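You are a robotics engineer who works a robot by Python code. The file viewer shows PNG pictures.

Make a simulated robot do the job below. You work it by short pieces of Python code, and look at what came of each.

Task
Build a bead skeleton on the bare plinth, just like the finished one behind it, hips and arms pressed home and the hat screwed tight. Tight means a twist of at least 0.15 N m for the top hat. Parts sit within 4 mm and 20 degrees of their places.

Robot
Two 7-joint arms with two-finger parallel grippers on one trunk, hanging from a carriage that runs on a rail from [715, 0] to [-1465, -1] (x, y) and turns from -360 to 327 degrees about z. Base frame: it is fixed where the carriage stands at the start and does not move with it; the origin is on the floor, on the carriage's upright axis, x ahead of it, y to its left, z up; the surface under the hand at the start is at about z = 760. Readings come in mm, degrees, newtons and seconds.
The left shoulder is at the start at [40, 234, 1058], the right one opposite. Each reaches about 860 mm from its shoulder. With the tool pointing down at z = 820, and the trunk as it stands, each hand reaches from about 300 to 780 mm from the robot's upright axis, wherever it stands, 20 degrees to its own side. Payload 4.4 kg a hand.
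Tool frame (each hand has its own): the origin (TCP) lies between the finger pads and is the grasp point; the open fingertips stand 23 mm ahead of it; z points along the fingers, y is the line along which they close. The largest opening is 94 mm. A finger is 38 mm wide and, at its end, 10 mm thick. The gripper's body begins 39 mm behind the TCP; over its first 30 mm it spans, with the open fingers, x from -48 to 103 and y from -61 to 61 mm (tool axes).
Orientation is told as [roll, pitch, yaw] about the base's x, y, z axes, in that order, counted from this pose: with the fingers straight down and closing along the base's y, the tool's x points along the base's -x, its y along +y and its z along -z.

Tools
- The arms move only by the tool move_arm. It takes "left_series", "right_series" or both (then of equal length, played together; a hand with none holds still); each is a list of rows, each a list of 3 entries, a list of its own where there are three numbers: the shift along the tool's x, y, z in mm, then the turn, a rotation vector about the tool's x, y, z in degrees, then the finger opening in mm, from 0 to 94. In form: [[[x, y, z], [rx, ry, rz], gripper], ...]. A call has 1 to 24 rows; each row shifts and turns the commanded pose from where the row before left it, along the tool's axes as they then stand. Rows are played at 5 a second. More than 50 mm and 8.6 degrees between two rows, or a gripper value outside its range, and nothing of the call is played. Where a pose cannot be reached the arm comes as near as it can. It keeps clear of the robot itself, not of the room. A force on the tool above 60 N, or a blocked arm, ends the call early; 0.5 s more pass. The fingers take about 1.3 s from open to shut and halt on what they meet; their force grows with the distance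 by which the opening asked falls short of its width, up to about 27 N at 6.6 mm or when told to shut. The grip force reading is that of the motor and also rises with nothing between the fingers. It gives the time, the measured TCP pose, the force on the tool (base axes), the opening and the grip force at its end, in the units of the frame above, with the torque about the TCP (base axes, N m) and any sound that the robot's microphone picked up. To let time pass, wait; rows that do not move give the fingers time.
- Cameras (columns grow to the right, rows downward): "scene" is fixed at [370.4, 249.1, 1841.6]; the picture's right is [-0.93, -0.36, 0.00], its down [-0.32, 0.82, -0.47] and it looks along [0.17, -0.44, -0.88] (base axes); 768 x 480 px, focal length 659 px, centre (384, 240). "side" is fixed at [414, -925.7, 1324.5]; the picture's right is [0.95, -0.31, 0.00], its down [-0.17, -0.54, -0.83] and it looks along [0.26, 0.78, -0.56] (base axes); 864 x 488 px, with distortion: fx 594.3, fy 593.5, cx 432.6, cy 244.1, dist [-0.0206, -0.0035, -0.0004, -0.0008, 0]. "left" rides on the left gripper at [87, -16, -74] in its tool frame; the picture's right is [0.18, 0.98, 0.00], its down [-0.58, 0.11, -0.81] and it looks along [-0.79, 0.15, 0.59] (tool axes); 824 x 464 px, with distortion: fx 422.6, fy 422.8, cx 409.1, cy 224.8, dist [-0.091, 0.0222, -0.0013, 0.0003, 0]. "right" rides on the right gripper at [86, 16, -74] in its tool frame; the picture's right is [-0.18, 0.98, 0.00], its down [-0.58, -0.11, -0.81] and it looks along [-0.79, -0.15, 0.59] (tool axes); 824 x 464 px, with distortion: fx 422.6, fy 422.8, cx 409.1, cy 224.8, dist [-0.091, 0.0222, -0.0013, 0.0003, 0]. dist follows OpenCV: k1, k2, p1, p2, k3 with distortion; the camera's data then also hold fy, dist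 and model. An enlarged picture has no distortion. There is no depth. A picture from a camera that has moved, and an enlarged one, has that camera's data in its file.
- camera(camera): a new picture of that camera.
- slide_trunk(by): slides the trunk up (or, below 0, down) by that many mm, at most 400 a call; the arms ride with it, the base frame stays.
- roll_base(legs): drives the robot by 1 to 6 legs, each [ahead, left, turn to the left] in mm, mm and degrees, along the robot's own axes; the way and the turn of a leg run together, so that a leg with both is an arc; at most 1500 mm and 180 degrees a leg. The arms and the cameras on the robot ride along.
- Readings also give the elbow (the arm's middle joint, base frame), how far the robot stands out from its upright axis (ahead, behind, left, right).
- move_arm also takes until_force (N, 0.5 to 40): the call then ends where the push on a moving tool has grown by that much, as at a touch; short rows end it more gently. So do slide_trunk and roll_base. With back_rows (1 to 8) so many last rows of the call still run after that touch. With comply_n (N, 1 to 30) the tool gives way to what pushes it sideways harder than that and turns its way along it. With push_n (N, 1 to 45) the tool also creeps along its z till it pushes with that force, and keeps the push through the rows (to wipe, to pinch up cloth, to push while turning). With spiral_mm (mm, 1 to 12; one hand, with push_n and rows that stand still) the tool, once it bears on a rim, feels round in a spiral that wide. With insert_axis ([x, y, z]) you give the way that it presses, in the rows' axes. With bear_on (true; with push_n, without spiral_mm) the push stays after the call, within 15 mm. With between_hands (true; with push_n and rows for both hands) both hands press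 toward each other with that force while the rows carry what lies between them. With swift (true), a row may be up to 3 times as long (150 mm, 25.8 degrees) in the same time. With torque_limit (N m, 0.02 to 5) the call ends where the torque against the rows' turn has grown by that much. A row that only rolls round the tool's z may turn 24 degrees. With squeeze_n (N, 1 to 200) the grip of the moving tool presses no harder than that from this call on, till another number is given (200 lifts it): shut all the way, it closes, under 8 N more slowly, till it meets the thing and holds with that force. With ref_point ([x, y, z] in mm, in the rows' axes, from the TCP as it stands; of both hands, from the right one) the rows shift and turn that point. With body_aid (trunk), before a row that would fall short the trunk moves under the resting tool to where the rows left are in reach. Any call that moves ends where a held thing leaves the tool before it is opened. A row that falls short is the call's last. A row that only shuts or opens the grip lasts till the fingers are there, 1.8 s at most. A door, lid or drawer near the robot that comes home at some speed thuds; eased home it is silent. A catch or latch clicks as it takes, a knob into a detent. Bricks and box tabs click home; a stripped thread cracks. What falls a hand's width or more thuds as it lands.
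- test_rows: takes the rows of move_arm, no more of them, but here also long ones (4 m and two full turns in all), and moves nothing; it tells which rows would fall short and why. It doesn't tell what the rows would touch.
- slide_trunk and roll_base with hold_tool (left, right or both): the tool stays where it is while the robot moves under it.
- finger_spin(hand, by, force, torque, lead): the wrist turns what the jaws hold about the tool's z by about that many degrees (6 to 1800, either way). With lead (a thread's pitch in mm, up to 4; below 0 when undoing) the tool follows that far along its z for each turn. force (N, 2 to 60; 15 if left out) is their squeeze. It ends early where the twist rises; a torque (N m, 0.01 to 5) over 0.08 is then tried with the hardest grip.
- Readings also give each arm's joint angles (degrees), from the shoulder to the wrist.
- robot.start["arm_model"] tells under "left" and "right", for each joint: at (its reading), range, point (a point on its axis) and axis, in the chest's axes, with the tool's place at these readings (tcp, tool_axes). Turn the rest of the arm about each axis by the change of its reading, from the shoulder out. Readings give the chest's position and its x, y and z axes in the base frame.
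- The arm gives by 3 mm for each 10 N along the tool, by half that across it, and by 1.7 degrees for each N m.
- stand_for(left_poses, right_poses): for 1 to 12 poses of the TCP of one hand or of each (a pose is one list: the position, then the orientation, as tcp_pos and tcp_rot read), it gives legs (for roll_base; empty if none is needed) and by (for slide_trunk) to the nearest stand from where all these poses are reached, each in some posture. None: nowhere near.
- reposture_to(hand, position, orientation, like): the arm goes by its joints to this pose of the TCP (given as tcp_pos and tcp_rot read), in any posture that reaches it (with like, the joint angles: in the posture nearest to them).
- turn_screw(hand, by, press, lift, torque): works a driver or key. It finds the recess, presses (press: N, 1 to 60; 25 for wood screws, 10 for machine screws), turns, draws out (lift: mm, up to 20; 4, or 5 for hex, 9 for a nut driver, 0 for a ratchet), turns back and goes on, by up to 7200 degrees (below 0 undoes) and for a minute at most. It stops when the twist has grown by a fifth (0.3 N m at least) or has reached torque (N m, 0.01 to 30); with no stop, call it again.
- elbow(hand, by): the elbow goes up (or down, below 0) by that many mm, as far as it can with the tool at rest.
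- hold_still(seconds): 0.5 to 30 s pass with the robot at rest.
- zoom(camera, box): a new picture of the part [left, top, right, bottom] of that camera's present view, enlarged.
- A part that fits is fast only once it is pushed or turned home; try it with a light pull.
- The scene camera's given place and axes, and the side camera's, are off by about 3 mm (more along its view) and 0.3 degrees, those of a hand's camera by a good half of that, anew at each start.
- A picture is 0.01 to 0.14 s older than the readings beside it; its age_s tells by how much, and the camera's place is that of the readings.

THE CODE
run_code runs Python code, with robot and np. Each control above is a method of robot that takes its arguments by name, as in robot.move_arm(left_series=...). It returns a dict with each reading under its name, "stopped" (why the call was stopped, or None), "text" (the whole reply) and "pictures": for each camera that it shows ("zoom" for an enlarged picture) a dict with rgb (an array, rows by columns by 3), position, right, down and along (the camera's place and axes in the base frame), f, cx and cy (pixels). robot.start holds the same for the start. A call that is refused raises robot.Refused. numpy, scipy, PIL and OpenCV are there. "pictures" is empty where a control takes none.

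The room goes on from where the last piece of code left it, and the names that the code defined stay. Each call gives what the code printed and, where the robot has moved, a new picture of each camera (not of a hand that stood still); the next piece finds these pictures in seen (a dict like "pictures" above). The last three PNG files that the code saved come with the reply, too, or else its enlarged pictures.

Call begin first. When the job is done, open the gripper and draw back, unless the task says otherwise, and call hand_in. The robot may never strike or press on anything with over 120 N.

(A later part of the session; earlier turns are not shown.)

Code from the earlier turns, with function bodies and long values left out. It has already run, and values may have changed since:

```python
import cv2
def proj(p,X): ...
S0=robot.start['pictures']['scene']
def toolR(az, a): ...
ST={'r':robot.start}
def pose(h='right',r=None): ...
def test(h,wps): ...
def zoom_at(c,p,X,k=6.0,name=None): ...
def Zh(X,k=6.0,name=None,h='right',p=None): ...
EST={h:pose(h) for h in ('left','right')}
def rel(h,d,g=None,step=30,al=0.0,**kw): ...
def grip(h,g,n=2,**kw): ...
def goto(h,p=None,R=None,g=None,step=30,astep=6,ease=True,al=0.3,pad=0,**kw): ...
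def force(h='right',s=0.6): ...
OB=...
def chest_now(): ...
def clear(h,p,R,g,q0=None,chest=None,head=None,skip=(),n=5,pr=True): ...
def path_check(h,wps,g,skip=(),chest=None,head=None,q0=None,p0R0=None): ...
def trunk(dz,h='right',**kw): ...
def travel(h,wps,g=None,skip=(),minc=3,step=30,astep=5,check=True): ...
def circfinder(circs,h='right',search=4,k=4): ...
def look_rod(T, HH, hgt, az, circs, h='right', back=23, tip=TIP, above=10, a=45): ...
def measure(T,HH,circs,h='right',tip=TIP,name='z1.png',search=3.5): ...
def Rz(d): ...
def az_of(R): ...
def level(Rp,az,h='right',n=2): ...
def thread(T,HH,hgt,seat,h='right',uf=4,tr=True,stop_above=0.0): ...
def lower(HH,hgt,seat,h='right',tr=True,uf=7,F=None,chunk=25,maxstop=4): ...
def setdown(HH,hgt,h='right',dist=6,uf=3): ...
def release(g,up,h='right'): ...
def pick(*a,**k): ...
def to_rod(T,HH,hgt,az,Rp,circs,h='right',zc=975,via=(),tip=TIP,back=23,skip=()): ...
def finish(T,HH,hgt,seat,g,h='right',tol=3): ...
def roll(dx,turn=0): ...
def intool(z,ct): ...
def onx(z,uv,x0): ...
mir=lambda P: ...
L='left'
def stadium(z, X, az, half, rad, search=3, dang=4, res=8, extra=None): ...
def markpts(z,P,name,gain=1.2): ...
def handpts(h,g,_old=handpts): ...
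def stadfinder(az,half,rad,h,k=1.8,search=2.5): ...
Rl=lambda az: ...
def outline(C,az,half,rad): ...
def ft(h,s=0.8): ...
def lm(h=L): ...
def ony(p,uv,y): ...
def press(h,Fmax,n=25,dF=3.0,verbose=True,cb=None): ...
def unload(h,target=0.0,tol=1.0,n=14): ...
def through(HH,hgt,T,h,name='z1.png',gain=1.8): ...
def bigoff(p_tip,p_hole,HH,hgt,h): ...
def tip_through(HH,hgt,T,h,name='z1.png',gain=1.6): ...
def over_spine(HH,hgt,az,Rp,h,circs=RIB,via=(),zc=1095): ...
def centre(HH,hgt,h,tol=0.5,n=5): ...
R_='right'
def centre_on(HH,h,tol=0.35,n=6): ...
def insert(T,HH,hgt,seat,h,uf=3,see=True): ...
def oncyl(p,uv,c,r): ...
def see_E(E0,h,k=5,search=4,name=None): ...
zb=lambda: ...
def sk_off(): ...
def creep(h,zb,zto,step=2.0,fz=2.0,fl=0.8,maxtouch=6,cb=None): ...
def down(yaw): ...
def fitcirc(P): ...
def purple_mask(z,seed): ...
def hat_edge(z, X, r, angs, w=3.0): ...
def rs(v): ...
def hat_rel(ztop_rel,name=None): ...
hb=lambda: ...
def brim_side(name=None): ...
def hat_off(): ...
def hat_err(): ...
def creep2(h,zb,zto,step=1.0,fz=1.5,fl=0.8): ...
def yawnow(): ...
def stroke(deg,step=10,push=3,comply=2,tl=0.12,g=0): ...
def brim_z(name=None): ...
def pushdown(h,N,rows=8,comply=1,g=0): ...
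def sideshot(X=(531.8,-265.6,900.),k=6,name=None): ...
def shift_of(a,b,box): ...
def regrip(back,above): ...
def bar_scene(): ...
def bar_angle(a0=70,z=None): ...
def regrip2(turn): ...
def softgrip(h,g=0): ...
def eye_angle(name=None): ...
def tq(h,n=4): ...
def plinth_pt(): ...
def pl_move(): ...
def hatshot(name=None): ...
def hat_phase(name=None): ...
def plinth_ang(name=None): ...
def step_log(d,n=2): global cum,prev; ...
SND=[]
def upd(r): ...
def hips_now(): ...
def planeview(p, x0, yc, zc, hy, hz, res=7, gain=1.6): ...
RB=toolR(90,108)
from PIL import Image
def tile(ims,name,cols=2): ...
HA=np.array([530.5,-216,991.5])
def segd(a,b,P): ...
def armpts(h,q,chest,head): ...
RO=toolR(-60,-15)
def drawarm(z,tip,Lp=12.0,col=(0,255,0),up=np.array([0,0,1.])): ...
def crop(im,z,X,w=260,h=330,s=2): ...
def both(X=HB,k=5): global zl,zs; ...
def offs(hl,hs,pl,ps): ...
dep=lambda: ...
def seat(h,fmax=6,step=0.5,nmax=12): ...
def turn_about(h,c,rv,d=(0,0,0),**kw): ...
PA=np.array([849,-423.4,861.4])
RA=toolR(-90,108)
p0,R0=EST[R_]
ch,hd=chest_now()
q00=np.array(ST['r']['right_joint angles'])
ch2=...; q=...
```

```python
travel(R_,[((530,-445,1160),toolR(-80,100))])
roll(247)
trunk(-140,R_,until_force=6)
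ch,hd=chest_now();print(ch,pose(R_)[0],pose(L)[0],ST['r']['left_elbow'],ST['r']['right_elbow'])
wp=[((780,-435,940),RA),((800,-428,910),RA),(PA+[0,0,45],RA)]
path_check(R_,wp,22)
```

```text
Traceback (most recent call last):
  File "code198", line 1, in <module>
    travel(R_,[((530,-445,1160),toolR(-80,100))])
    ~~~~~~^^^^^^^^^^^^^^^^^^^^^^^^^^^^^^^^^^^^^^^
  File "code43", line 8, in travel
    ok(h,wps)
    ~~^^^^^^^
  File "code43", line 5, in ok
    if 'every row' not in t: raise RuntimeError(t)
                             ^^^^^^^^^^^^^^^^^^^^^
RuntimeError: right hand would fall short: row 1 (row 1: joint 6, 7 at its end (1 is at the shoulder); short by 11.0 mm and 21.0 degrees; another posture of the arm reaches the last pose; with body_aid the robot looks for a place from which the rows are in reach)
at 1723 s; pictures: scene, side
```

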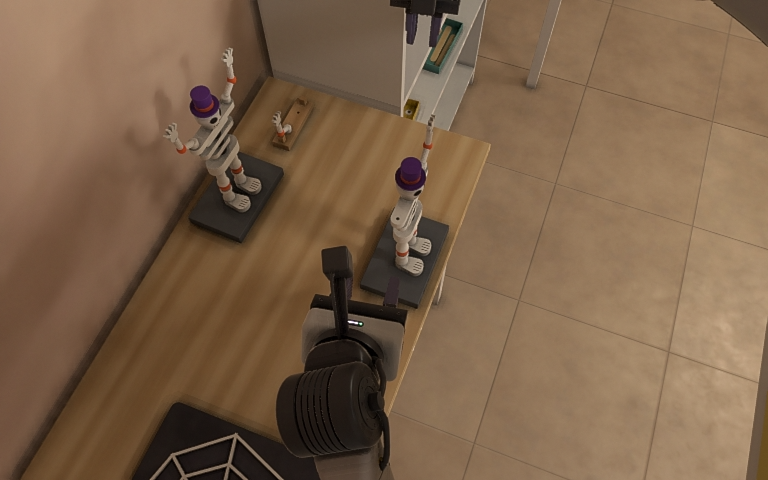

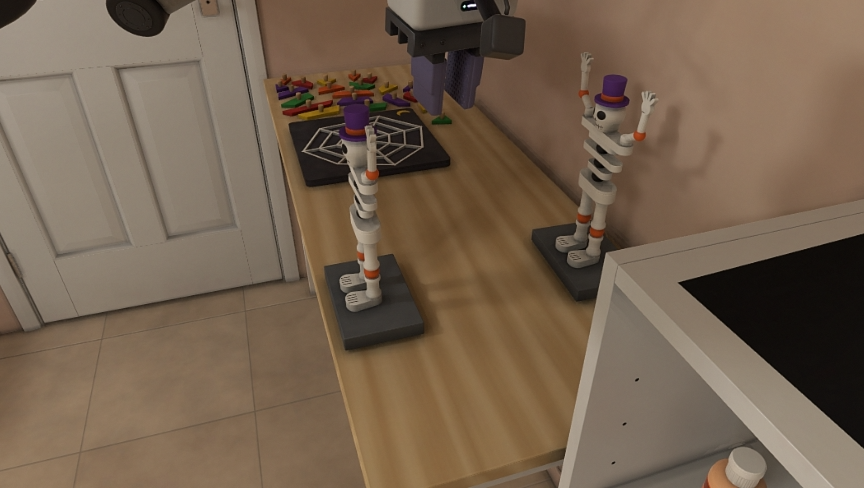

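```python
print(ST['r']['right_joint angles'],pose(R_),EST[R_])
for t in ((560,-445,1150),(530,-445,1150),(530,-445,1160),(530,-445,1130)):
    print(t,test(R_,[(t,toolR(-80,100))]))
```

```text
[58.1, 57.1, -55.9, 80.2, -97.6, 92.1, 96.9] (array([ 579.2, -444.6, 1149.4]), array([[ 0.92,  0.35, -0.19],
       [ 0.37, -0.92,  0.11],
       [-0.14, -0.17, -0.98]])) (array([ 579.72, -444.86, 1149.79]), array([[ 0.17, -0.98, -0.03],
       [-0.97, -0.18,  0.17],
       [-0.17, -0.  , -0.98]]))
(560, -445, 1150) right hand would fall short: row 1 (row 1: joint 6, 7 at its end (1 is at the shoulder); short by 4.0 mm and 17.0 degrees; another posture of the arm reaches the last pose; with body_aid the robot looks for a place from which the rows are in reach)
(530, -445, 1150) right hand would fall short: row 1 (row 1: joint 6, 7 at its end (1 is at the shoulder); short by 11.0 mm and 20.0 degrees; another posture of the arm reaches the last pose; with body_aid the robot looks for a place from which the rows are in reach)
(530, -445, 1160) right hand would fall short: row 1 (row 1: joint 6, 7 at its end (1 is at the shoulder); short by 11.0 mm and 21.0 degrees; another posture of the arm reaches the last pose; with body_aid the robot looks for a place from which the rows are in reach)
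(530, -445, 1130) right hand would fall short: row 1 (row 1: joint 6, 7 at its end (1 is at the shoulder); short by 10.0 mm and 17.0 degrees; another posture of the arm reaches the last pose; with body_aid the robot looks for a place from which the rows are in reach)
at 1723 s; pictures: scene, side
```

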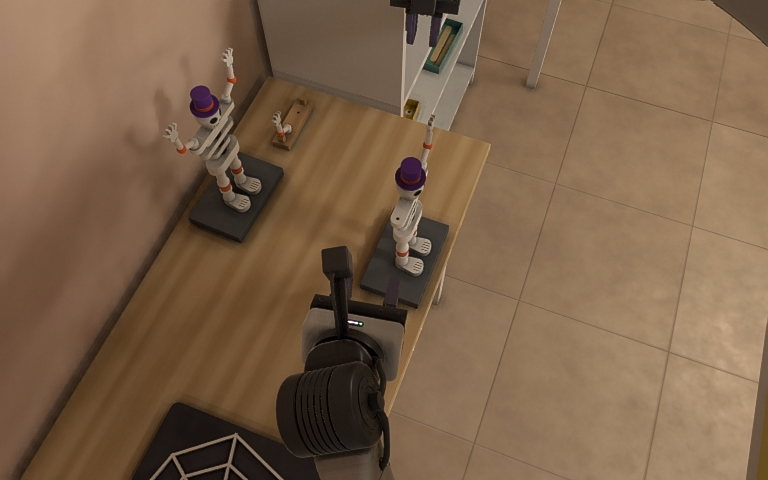

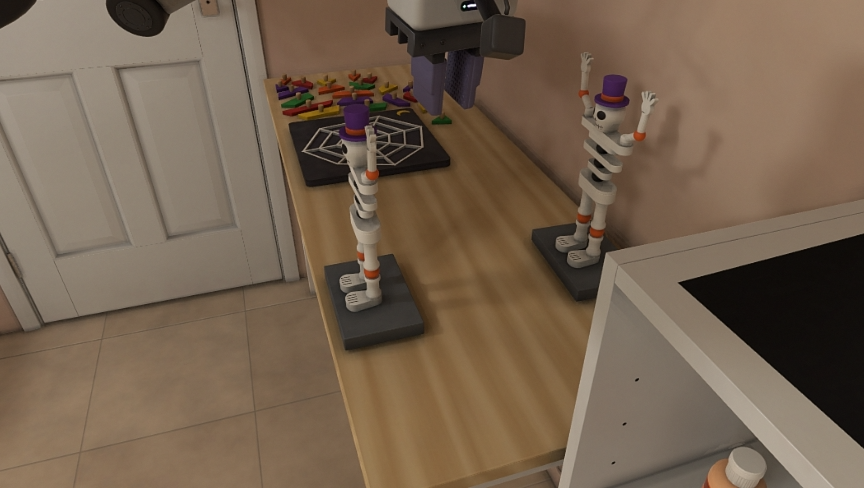

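```python
R0=np.diag([-1.,1,-1])
import types,builtins
def gnames(co):
    s=set(co.co_names)
    for c_ in co.co_consts:
        if isinstance(c_,types.CodeType): s|=gnames(c_)
    return s
G_=globals();use={}
for n_,f_ in list(G_.items()):
    if isinstance(f_,types.FunctionType) and f_.__globals__ is G_:
        for m_ in gnames(f_.__code__):
            if m_ in G_ and not callable(G_[m_]) and not isinstance(G_[m_],types.ModuleType): use.setdefault(m_,[]).append(n_)
print({k_:v_[:4] for k_,v_ in use.items()})
print(pose(R_),test(R_,[((530,-445,1160),toolR(-80,100))]))
```

```text
{'T': ['Rc', 'fk', 'R2rpy', 'toolR'], 'robot': ['Z', 'play', 'test', 'cam'], 'AM': ['fk', 'ik'], 'R0': ['rpy2R', 'R2rpy'], 'x': ['ik', 'fitcal', 'stadium', 'hat_rel'], 'SND': ['upd', 'seat'], 'ST': ['pose', 'show', 'chest_now', 'clear'], 'EST': ['goto', 'rel', 'corr', 'blend'], 'GR': ['goto', 'test', 'grip', 'repose'], 'OBS': ['survey'], 'P0': ['survey', 'fitcal', 'probe'], 'CT': ['corr', 'handpts'], 'OB': ['clear'], 'sB': ['plinth_shift'], 'HH': ['zb', 'sk_off'], 'L': ['zb', 'sk_off', 'both'], 'LAST': ['stadfinder'], 'Rp': ['Rl'], 'log': ['tip_through'], 'SP': ['over_spine', 'centre'], 'offT': ['sk_off'], 'E': ['sk_off', 'hat_off'], 'obs': ['rs'], 'R_': ['hat_rel', 'hat_off', 'hb', 'yawnow'], 'offH': ['hat_off'], 'hoff': ['hat_off'], 'TS': ['brim_side', 'brim_z', 'eye_angle'], 'D0': ['brim_side', 'brim_z', 'sideshot', 'eye_angle'], 'nn': ['hat_err'], 'zrel': ['regrip', 'regrip2'], 'S0': ['bar_scene', 'bar_angle'], 'pl0': ['pl_move', 'plinth_ang'], 'zs': ['both', 'offs'], 'zl': ['both', 'offs'], 'cum': ['step_log'], 'prev': ['step_log'], 'pxmm': ['hips_now'], 's0': ['hips_now'], 'hipbox': ['hips_now'], 'z_tip0': ['dep']}
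(array([ 579.2, -444.6, 1149.4]), array([[ 0.18, -0.98, -0.03],
       [-0.97, -0.18,  0.17],
       [-0.17, -0.  , -0.98]])) every row is in reach
at 1723 s; pictures: scene, side
```

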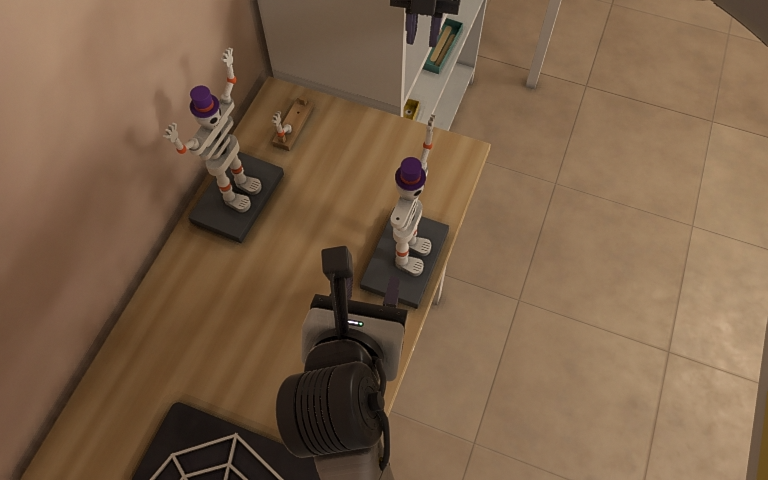

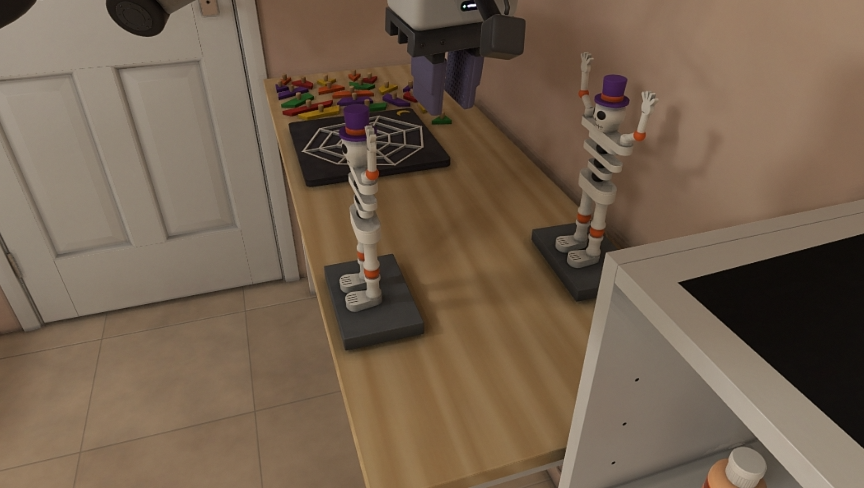

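```python
travel(R_,[((530,-445,1160),toolR(-80,100))])
roll(247)
trunk(-140,R_,until_force=6)
ch,hd=chest_now();print(ch,pose(R_)[0],pose(L)[0],ST['r']['left_elbow'],ST['r']['right_elbow'])
wp=[((780,-435,940),RA),((800,-428,910),RA),(PA+[0,0,45],RA)]
path_check(R_,wp,22)
```

```text
clear [(86, 'fing-myB'), (136, 'body-myB'), (152, 'fing-head'), (159, 'cam-cab')]
  base [282.4, -5.0, -0.9] [281.7, 0.1, 1405.2]
[ 281.7   -0.7 1265.4] [ 778.1 -447.  1020.5] [ 741.3   -4.1 1049.6] [509.1, 313.8, 948.2] [470.9, -566.5, 1174.9]
  [ 780. -435.  940.] q [ 45.  62. -54.  87. -91.  78. 106.] err 0.0 [(18, 'cam-cab'), (41, 'fore-cab'), (49, 'wrist-cab'), (53, 'body-mtop'), (65, 'fing-armA')]
  [ 800. -428.  910.] q [ 46.  58. -55.  80. -93.  77. 103.] err 0.0 [(29, 'cam-cab'), (29, 'fing-armA'), (38, 'fore-cab'), (39, 'body-mtop'), (52, 'wrist-cab')]
  [ 849. -423.  906.] q [ 51.  50. -56.  68. -95.  80.  98.] err 0.0 [(18, 'fing-armA'), (28, 'body-mtop'), (31, 'cam-cab'), (39, 'wrist-mtop'), (44, 'fore-cab')]
at 1735 s; pictures: scene, right, left, side
```

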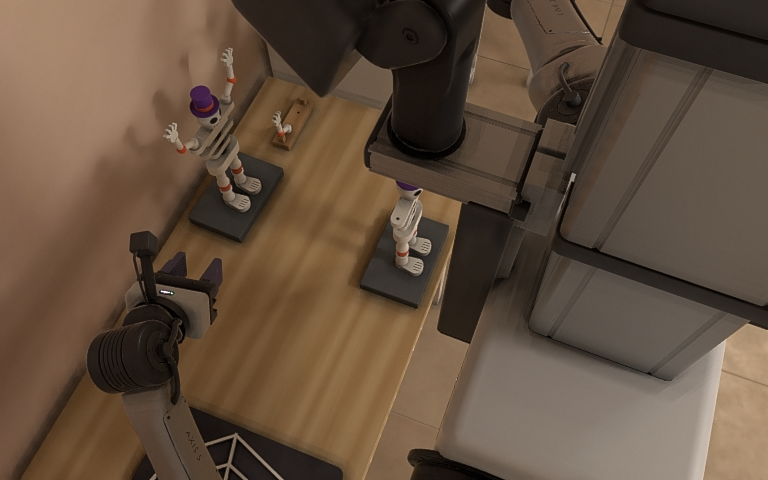

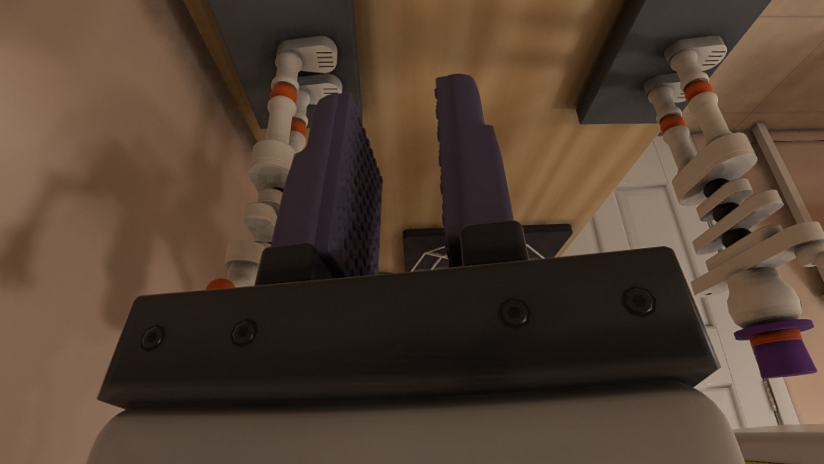

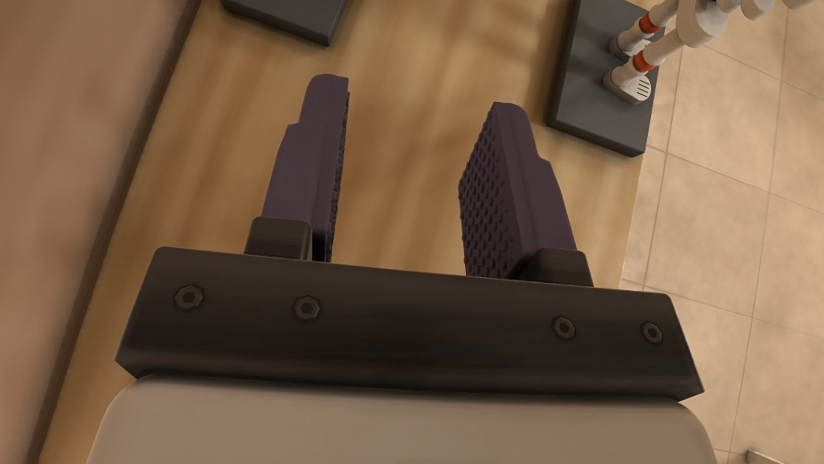

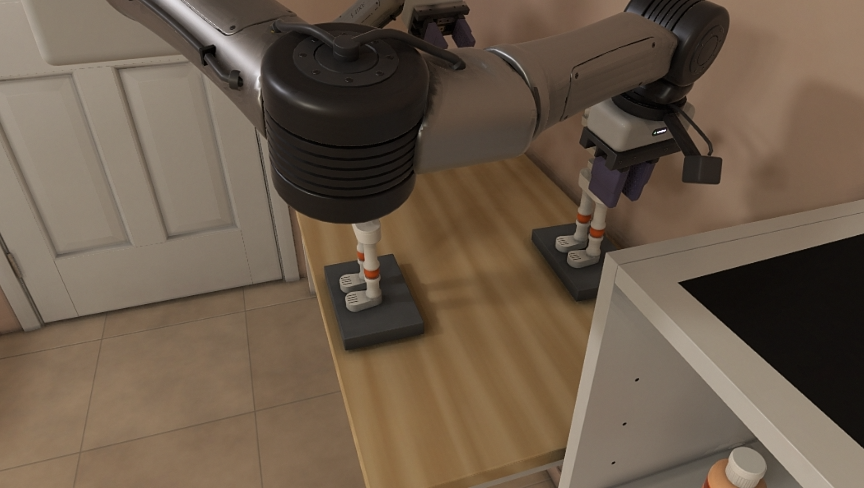

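```python
wp=[((775,-428,1010),RA),((780,-426,940),RA),((800,-425,912),RA),(PA+[0,0,45],RA)]
travel(R_,wp,g=22,step=20)
print(pose(R_),ST['r']['right_elbow'],ST['r']['right_joint angles'],force(R_))
za=Zh(np.array([849,-420,850.]),2.5,'a.png')
```

```text
clear [(18, 'fing-armA'), (22, 'cam-cab'), (28, 'body-mtop'), (39, 'wrist-mtop')]
(array([ 847.9, -424.3,  905.4]), array([[ 0.  , -1.  ,  0.01],
       [-0.95, -0.  ,  0.31],
       [-0.31, -0.01, -0.95]])) [525.9, -510.3, 1113.6] [50.6, 50.0, -55.9, 68.1, -95.2, 79.4, 98.4] [ 0.37  0.09 -0.2 ]
at 1741 s; pictures: scene, right, side, a.png
```

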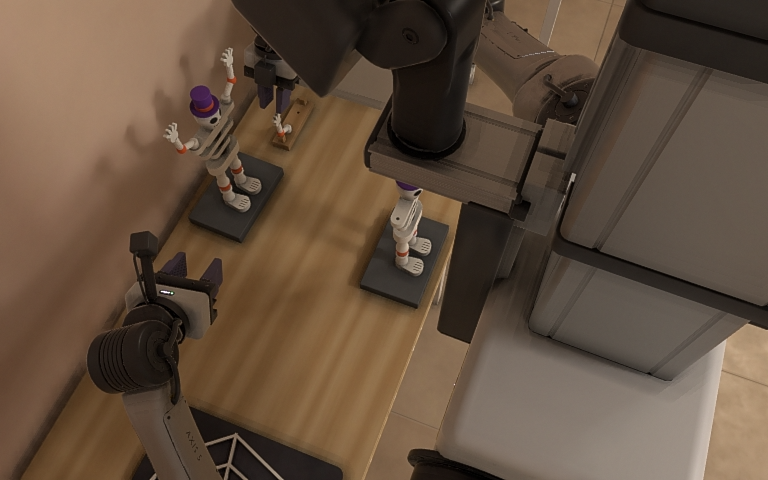

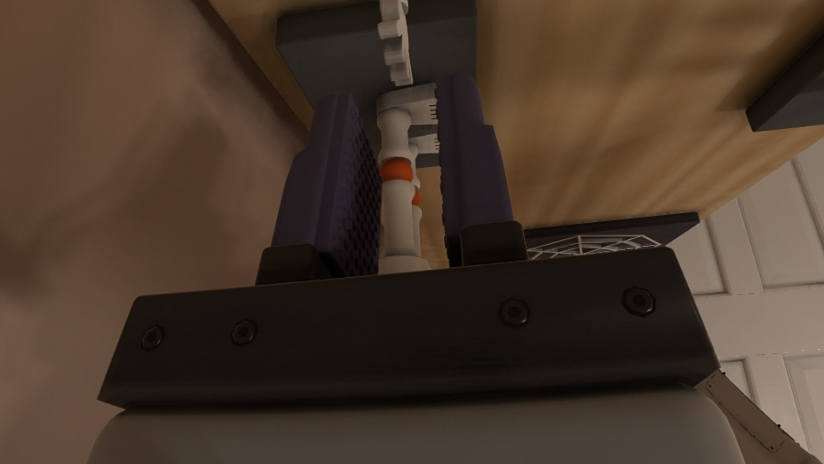

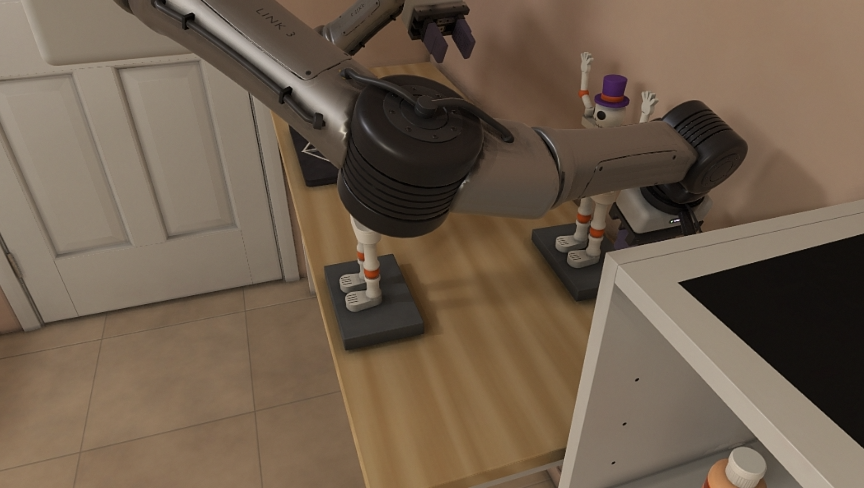

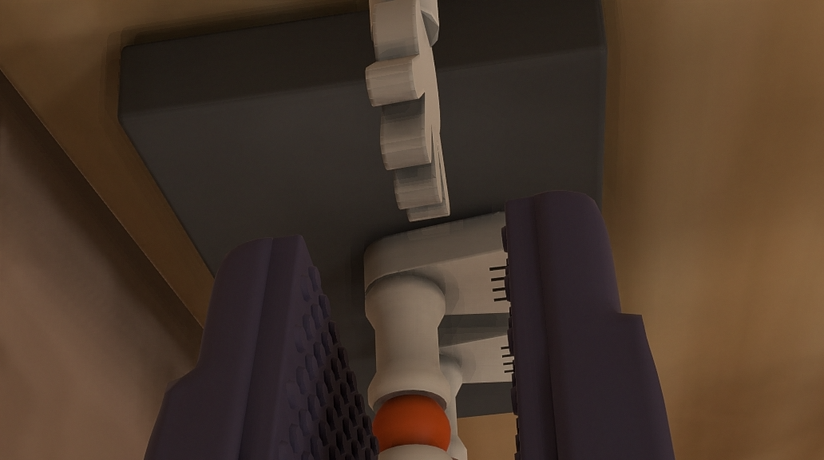

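```python
for uv,y in (((388,85),-428),((405,152),-418),((418,197),-408),((429,213),-402)):
    print(ony(za,uv,y).round(1))
print(EST[R_][0])
goto(R_,PA+[0,0,14],RA,step=8,until_force=3)
za=Zh(np.array([849,-420,850.]),2.5,'a.png');print(pose(R_)[0],EST[R_][0],force(R_))
```

```text
[ 850.8 -428.   854.9]
[ 850.8 -418.   856.9]
[ 851.  -408.   856.6]
[ 850.5 -402.   855. ]
[ 848.62 -423.71  906.05]
[ 849.  -424.9  876.2] [ 849.   -423.85  875.64] [ 0.05 -0.07 -0.01]
at 1743 s; pictures: scene, right, side, a.png
```

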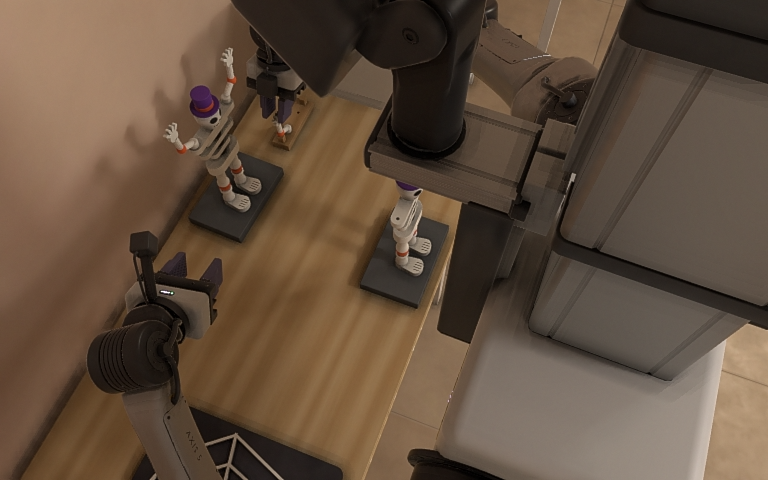

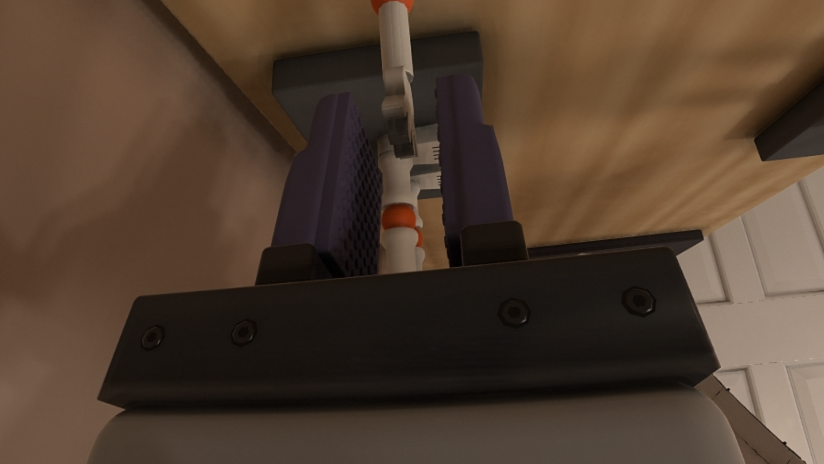

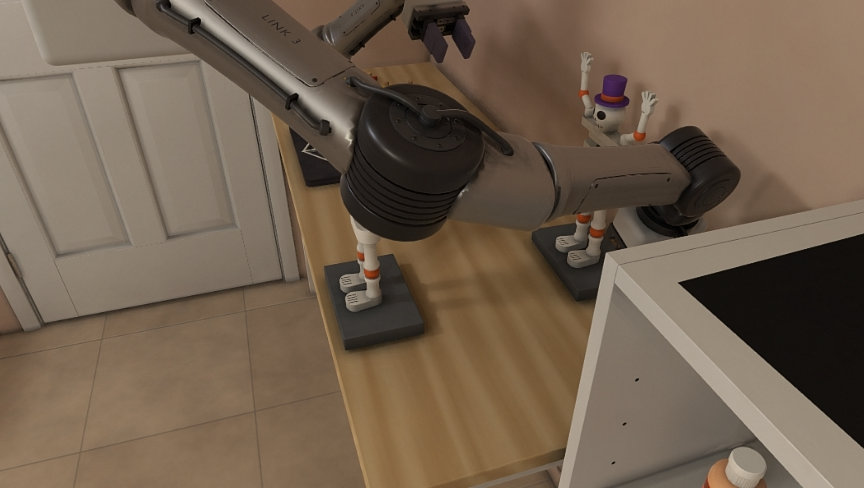

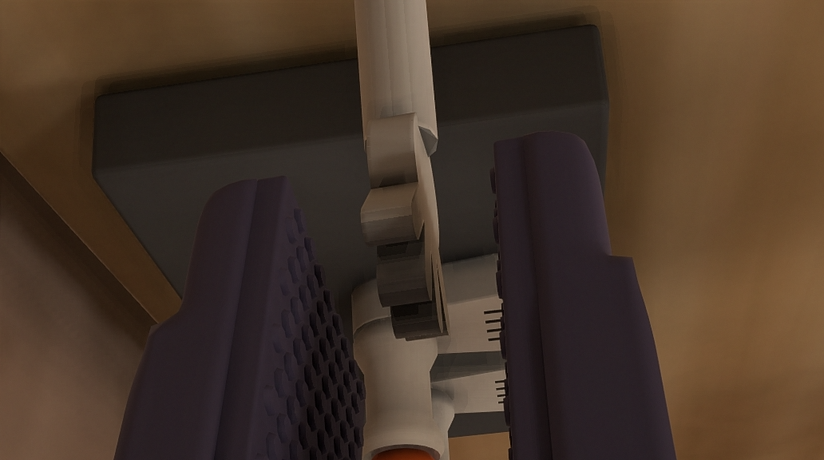

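```python
for uv,y in (((388,220),-428),((403,285),-418),((416,325),-408)):
    print(ony(za,uv,y).round(1))
goto(R_,PA+[1.3,0,0],RA,step=6,until_force=3)
za=Zh(np.array([849,-420,850.]),2.5,'a.png');print(pose(R_)[0],EST[R_][0],force(R_))
# centre line of the jaws drawn in the picture
im=np.ascontiguousarray(za['rgb'][...,:3]).copy();im=np.clip(im*1.8,0,255).astype(np.uint8)
Pt,Rt=EST[R_]
for yy,col in ((0,(0,255,0)),(11,(255,255,0)),(-11,(255,255,0))):
    u=proj(za,np.array([Pt+Rt@[12,yy,zz] for zz in (-5,23)]));cv2.line(im,tuple(np.round(u[0]).astype(int)),tuple(np.round(u[1]).astype(int)),col,1)
Image.fromarray(im).save('a.png')
```

```text
[ 850.5 -428.   852.6]
[ 850.9 -418.   855.4]
[ 851.2 -408.   855.7]
[ 850.  -423.4  861.5] [ 850.21 -423.4   861.43] [ 0.01 -0.07  0.23]
at 1745 s; pictures: scene, right, side, a.png
```

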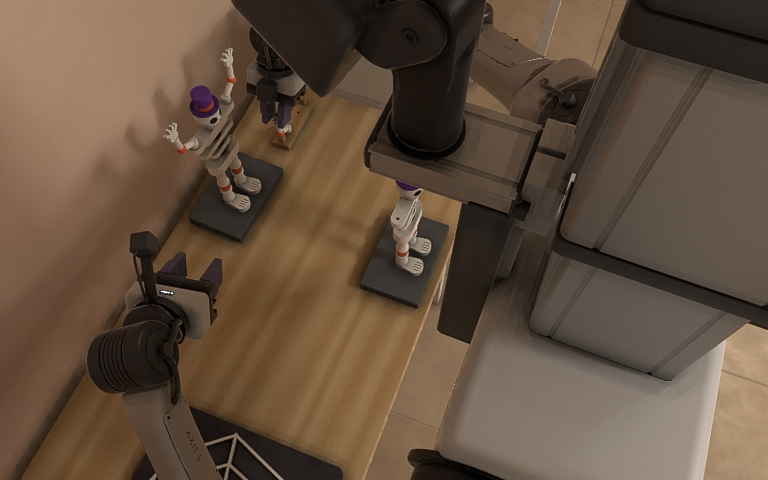

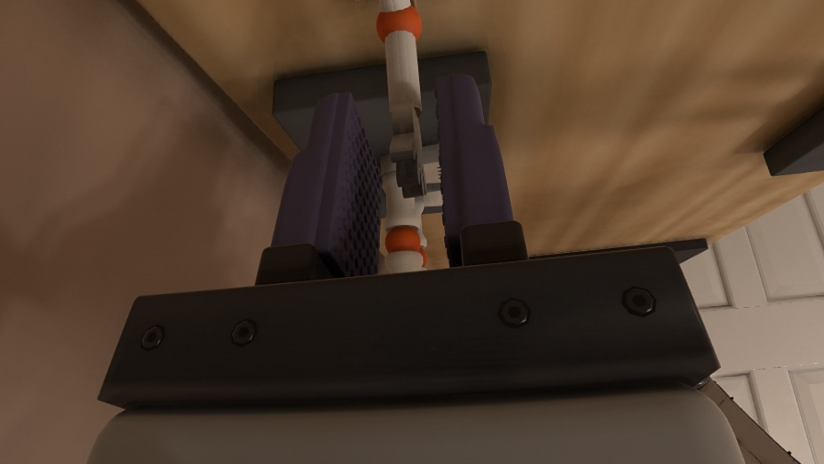

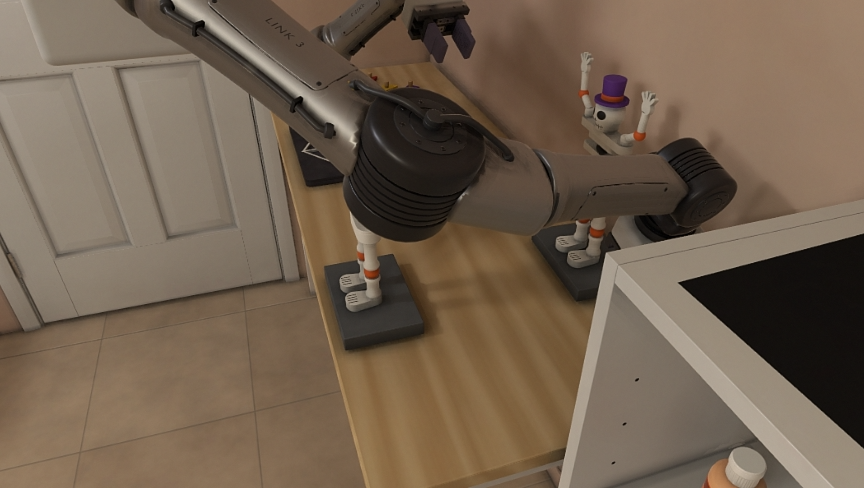

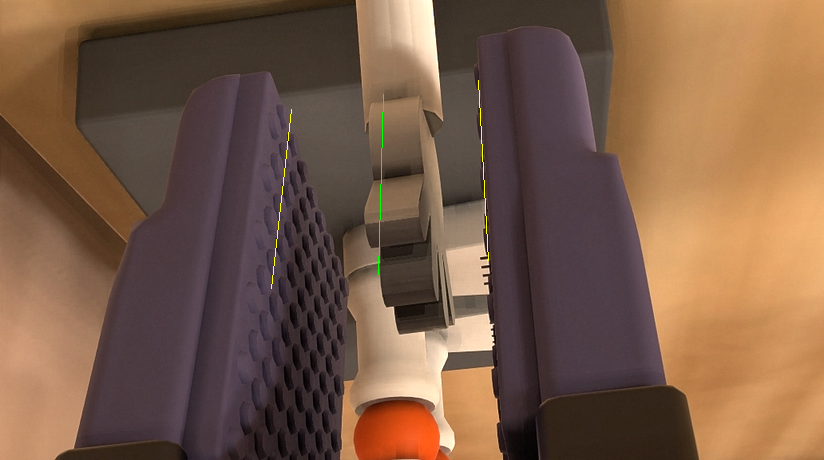

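```python
Pt,Rt=EST[R_]
for uv,y in (((395,224),-428),((410,292),-418),((421,322),-408),((395,120),-427)):
    X=ony(za,uv,y);print(X.round(1),(Rt.T@(X-Pt)).round(1))
```

```text
[ 849.6 -428.   852.8] [7.  0.6 6.8]
[ 849.9 -418.   856.5] [-3.6  0.3  6.3]
[ 850.3 -408.   856.3] [-13.1  -0.1   9.6]
[ 849. -427.  839.] [10.3  1.1 20.2]
at 1745 s; pictures: none, as the robot has not moved
```

```python
rel(R_,[-0.4,0,0],pad=1);grip(R_,12,2)
softgrip(R_)
RpA=pose(R_)[1].copy();zgA=Zh(EST[R_][0]+[0,6,-35],2.5,'a.png')
F,Tq=ft(R_)
print(F,Tq)
if np.hypot(F[0],F[1])<2.5:
    for dz in (3,5,10):
        trunk(dz,R_,until_force=5);print(pose(R_)[0],ft(R_,0.6),ST['r']['right_finger_gap'])
    zgA2=Zh(EST[R_][0]+[0,6,-35],2.5,'b.png')
```

```text
gripped [ 849.1 -422.9  861.4] [-0.27 -0.24  0.21] [-0.02  0.01  0.  ] 5.2 27.1
[-0.1  -0.04  0.11] [ 0.02  0.02 -0.01]
[ 850.2 -423.4  863.3] (array([-0.08,  0.02, -0.04]), array([0.03, 0.01, 0.03])) 5.2
[ 849.7 -424.2  868.5] (array([-0.09, -0.05,  0.11]), array([-0.02,  0.  , -0.01])) 5.2
[ 849.9 -423.7  879.4] (array([ 0.16, -0.28, -0.11]), array([-0.05,  0.02, -0.01])) 5.2
at 1756 s; pictures: scene, right, left, side, a.png, b.png
```

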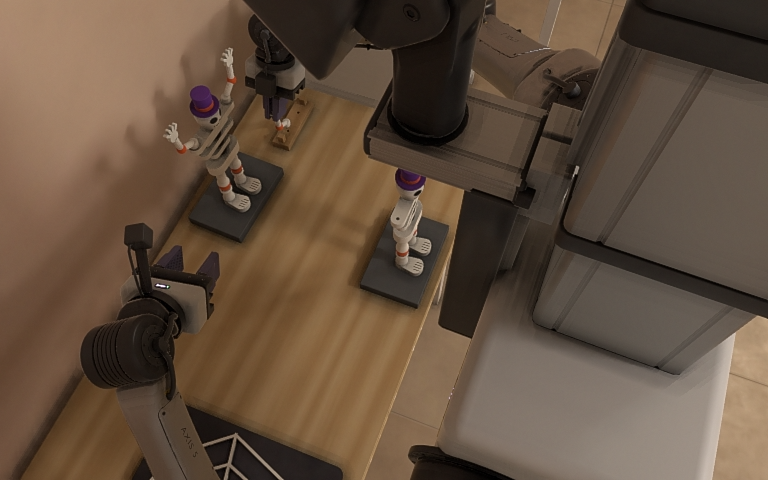

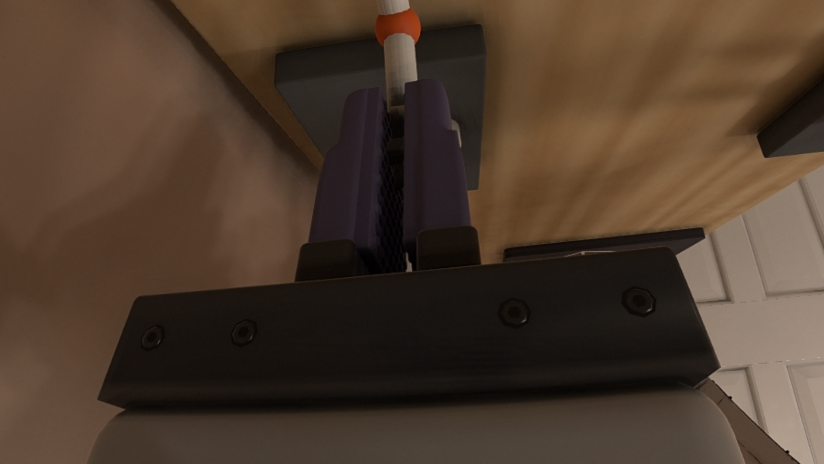

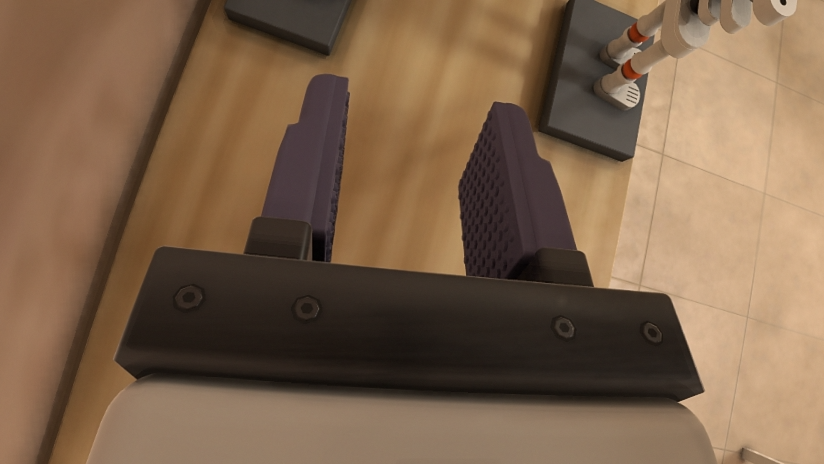

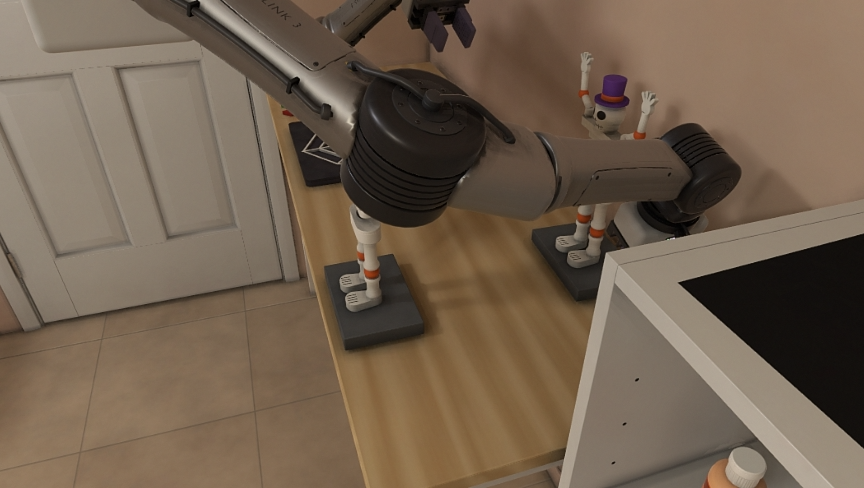

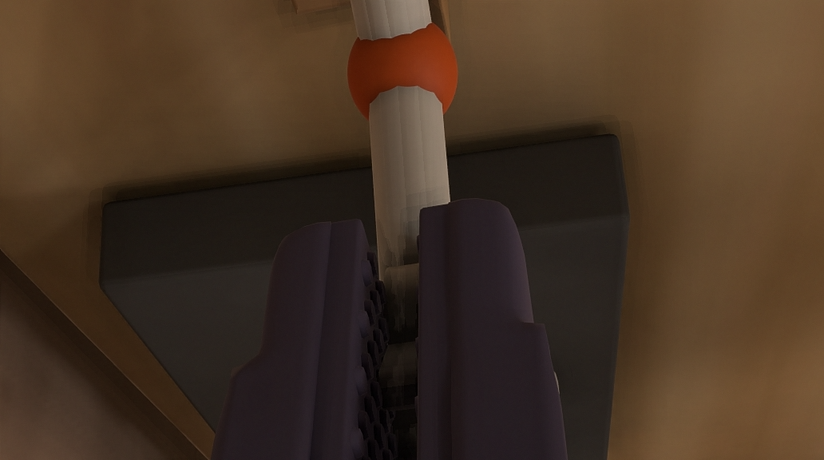

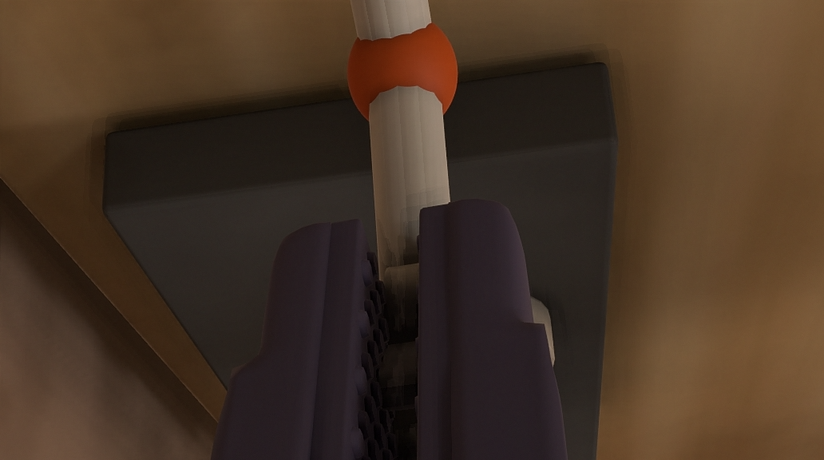

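```python
obA=OB.pop('armA')
travel(R_,[((849.5,-423.5,892),RA),((800,-425,910),RA),((778,-426,950),RA),((778,-426,985),RA)],step=15)
trunk(110,R_)
roll(-185)
ch,hd=chest_now();print(ch,pose(R_)[0],pose(L)[0],ST['r']['right_finger_gap'])
SA=np.array([530.5,-194.5,1076.])
for bx,cz in ((97,1394),(30,1394),(-20,1394)):
    print(bx)
    d_=np.array([bx,0,cz])-ch
    path_check(R_,[((595,-300,1125),RA),((595,-194,1125),RA),(SA+[0,0,36],RA)],5,chest=ch+d_,head=hd,p0R0=(EST[R_][0]+d_,EST[R_][1]))
```

```text
clear [(31, 'body-mtop'), (31, 'cam-cab'), (40, 'wrist-mtop'), (43, 'fore-cab')]
  base [98.8, 2.1, -1.1] [98.5, 0.4, 1392.2]
[  98.5    0.4 1392.2] [ 594.4 -425.9 1095.4] [ 557.    -2.6 1178.3] 5.2
97
  [ 595. -300. 1125.] q [ 51.  55. -56. 102. -96.  84. 129.] err 0.0 [(43, 'fing-myB'), (53, 'fing-head'), (70, 'body-myB'), (82, 'fing-spine'), (92, 'cam-myB')]
  [ 595. -194. 1125.] q [  54.   44.  -59.  105. -103.   86.  142.] err 0.0 [(45, 'fing-head'), (56, 'fing-myB'), (74, 'fing-spine'), (76, 'body-myB'), (82, 'cam-myB')]
  [ 530. -194. 1112.] q [  49.   49.  -60.  118. -105.   83.  148.] err 0.0 [(43, 'fing-head'), (64, 'cam-myB'), (71, 'fing-spine'), (79, 'body-head'), (81, 'cam-head')]
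30
  [ 595. -300. 1125.] q [ 57.  47. -57.  86. -97.  86. 121.] err 0.0 [(13, 'fing-myB'), (50, 'fing-head'), (69, 'body-myB'), (78, 'fing-spine'), (92, 'cam-myB')]
  [ 595. -194. 1125.] q [  59.   37.  -60.   90. -102.   86.  134.] err 0.0 [(45, 'fing-head'), (56, 'fing-myB'), (74, 'fing-spine'), (76, 'body-myB'), (82, 'cam-myB')]
  [ 530. -194. 1112.] q [  53.   43.  -60.  104. -103.   84.  141.] err 0.0 [(43, 'fing-head'), (64, 'cam-myB'), (71, 'fing-spine'), (79, 'body-head'), (81, 'cam-head')]
-20
  [ 595. -300. 1125.] q [ 62.  40. -58.  73. -98.  87. 115.] err 0.0 [(8, 'fing-myB'), (46, 'fing-head'), (70, 'body-myB'), (74, 'fing-spine'), (92, 'cam-myB')]
  [ 595. -194. 1125.] q [  62.   31.  -61.   76. -102.   86.  126.] err 0.0 [(45, 'fing-head'), (56, 'fing-myB'), (74, 'fing-spine'), (76, 'body-myB'), (82, 'cam-myB')]
  [ 530. -194. 1112.] q [  57.   38.  -60.   92. -103.   85.  135.] err 0.0 [(43, 'fing-head'), (64, 'cam-myB'), (71, 'fing-spine'), (79, 'body-head'), (81, 'cam-head')]
at 1764 s; pictures: scene, right, left, side
```

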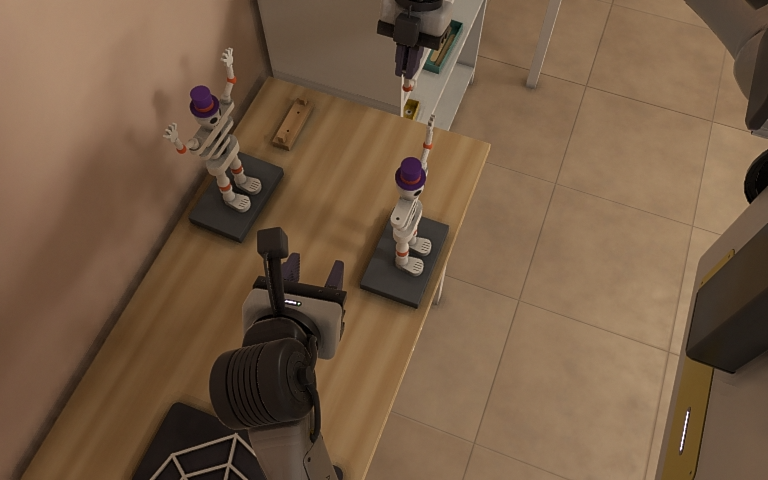

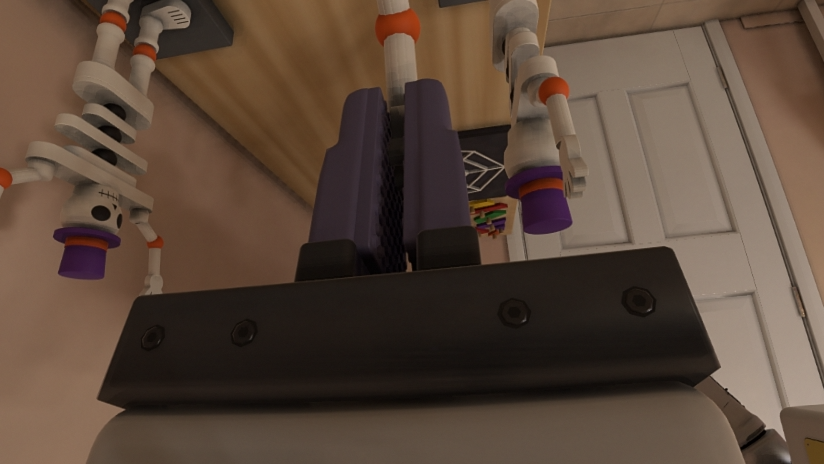

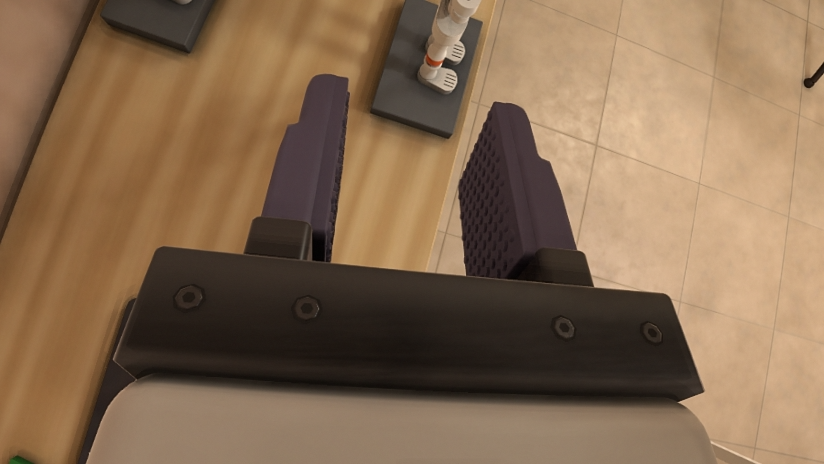

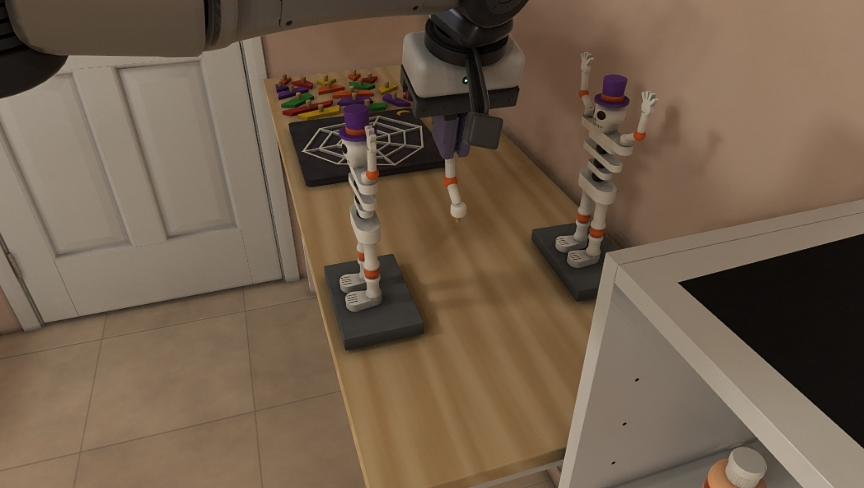

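```python
travel(R_,[((665,-426,1125),RA)],step=25)
roll(-68)
print(pose(R_)[0],pose(L)[0])
wl=[((430,-40,1130),toolR(-70,10)),((395,-140,1065),toolR(-55,-15)),((405,-215,1035),toolR(-50,-15))]
path_check(L,wl,20)
travel(L,wl,g=20,step=35,astep=6)
travel(R_,[((597,-300,1125),RA),((597,-192,1125),RA),(SA+[0,0,38],RA)],step=22)
print(pose(R_)[0],pose(L)[0],ST['r']['right_finger_gap'])
zl=Zh(HA+[0,0,22],3.5,'l.png',L)
zs=zoom_at('scene',S0,HA+[0,0,20],6,'s.png')
```

```text
clear [(75, 'fing-myB'), (91, 'body-myB'), (95, 'cam-cab'), (130, 'fing-skel')]
  base [29.2, 0.0, -1.0] [31.7, -0.7, 1390.9]
[ 599.8 -425.3 1125. ] [ 491.1   -4.9 1177.1]
  [ 430.  -40. 1130.] q [   4.   10.  -29.  122. -123.   51.  -38.] err 0.0 [(199, 'fing-skel'), (208, 'fing-head'), (233, 'fing-spine'), (254, 'body-skel'), (263, 'fing-myB')]
  [ 395. -140. 1065.] q [ -12.  -10.  -31.  100.  -81.   28. -109.] err 0.0 [(118, 'fing-skel'), (131, 'fing-head'), (152, 'fing-spine'), (156, 'body-skel'), (181, 'fing-myB')]
  [ 405. -215. 1035.] q [ -12.  -23.  -28.   84.  -70.   29. -134.] err 0.0 [(79, 'fing-head'), (83, 'fing-skel'), (99, 'fing-spine'), (102, 'body-skel'), (118, 'fing-myB')]
  clear [(79, 'fing-head'), (83, 'fing-skel'), (99, 'fing-spine'), (102, 'body-skel')]
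  !! left hand out of reach, approached as far as the arm can: row 4 (row 4: the arm would meet the robot's body; short by 7.0 mm and 0.0 degrees)
  (pose off by [0.5 7.  0.6] )
  clear [(44, 'fing-head'), (51, 'fing-myB'), (66, 'cam-myB'), (72, 'fing-spine')]
[ 530.6 -193.8 1111.9] [ 405.6 -207.9 1035.7] 5.2
at 1778 s; pictures: scene, right, left, side, l.png, s.png
```

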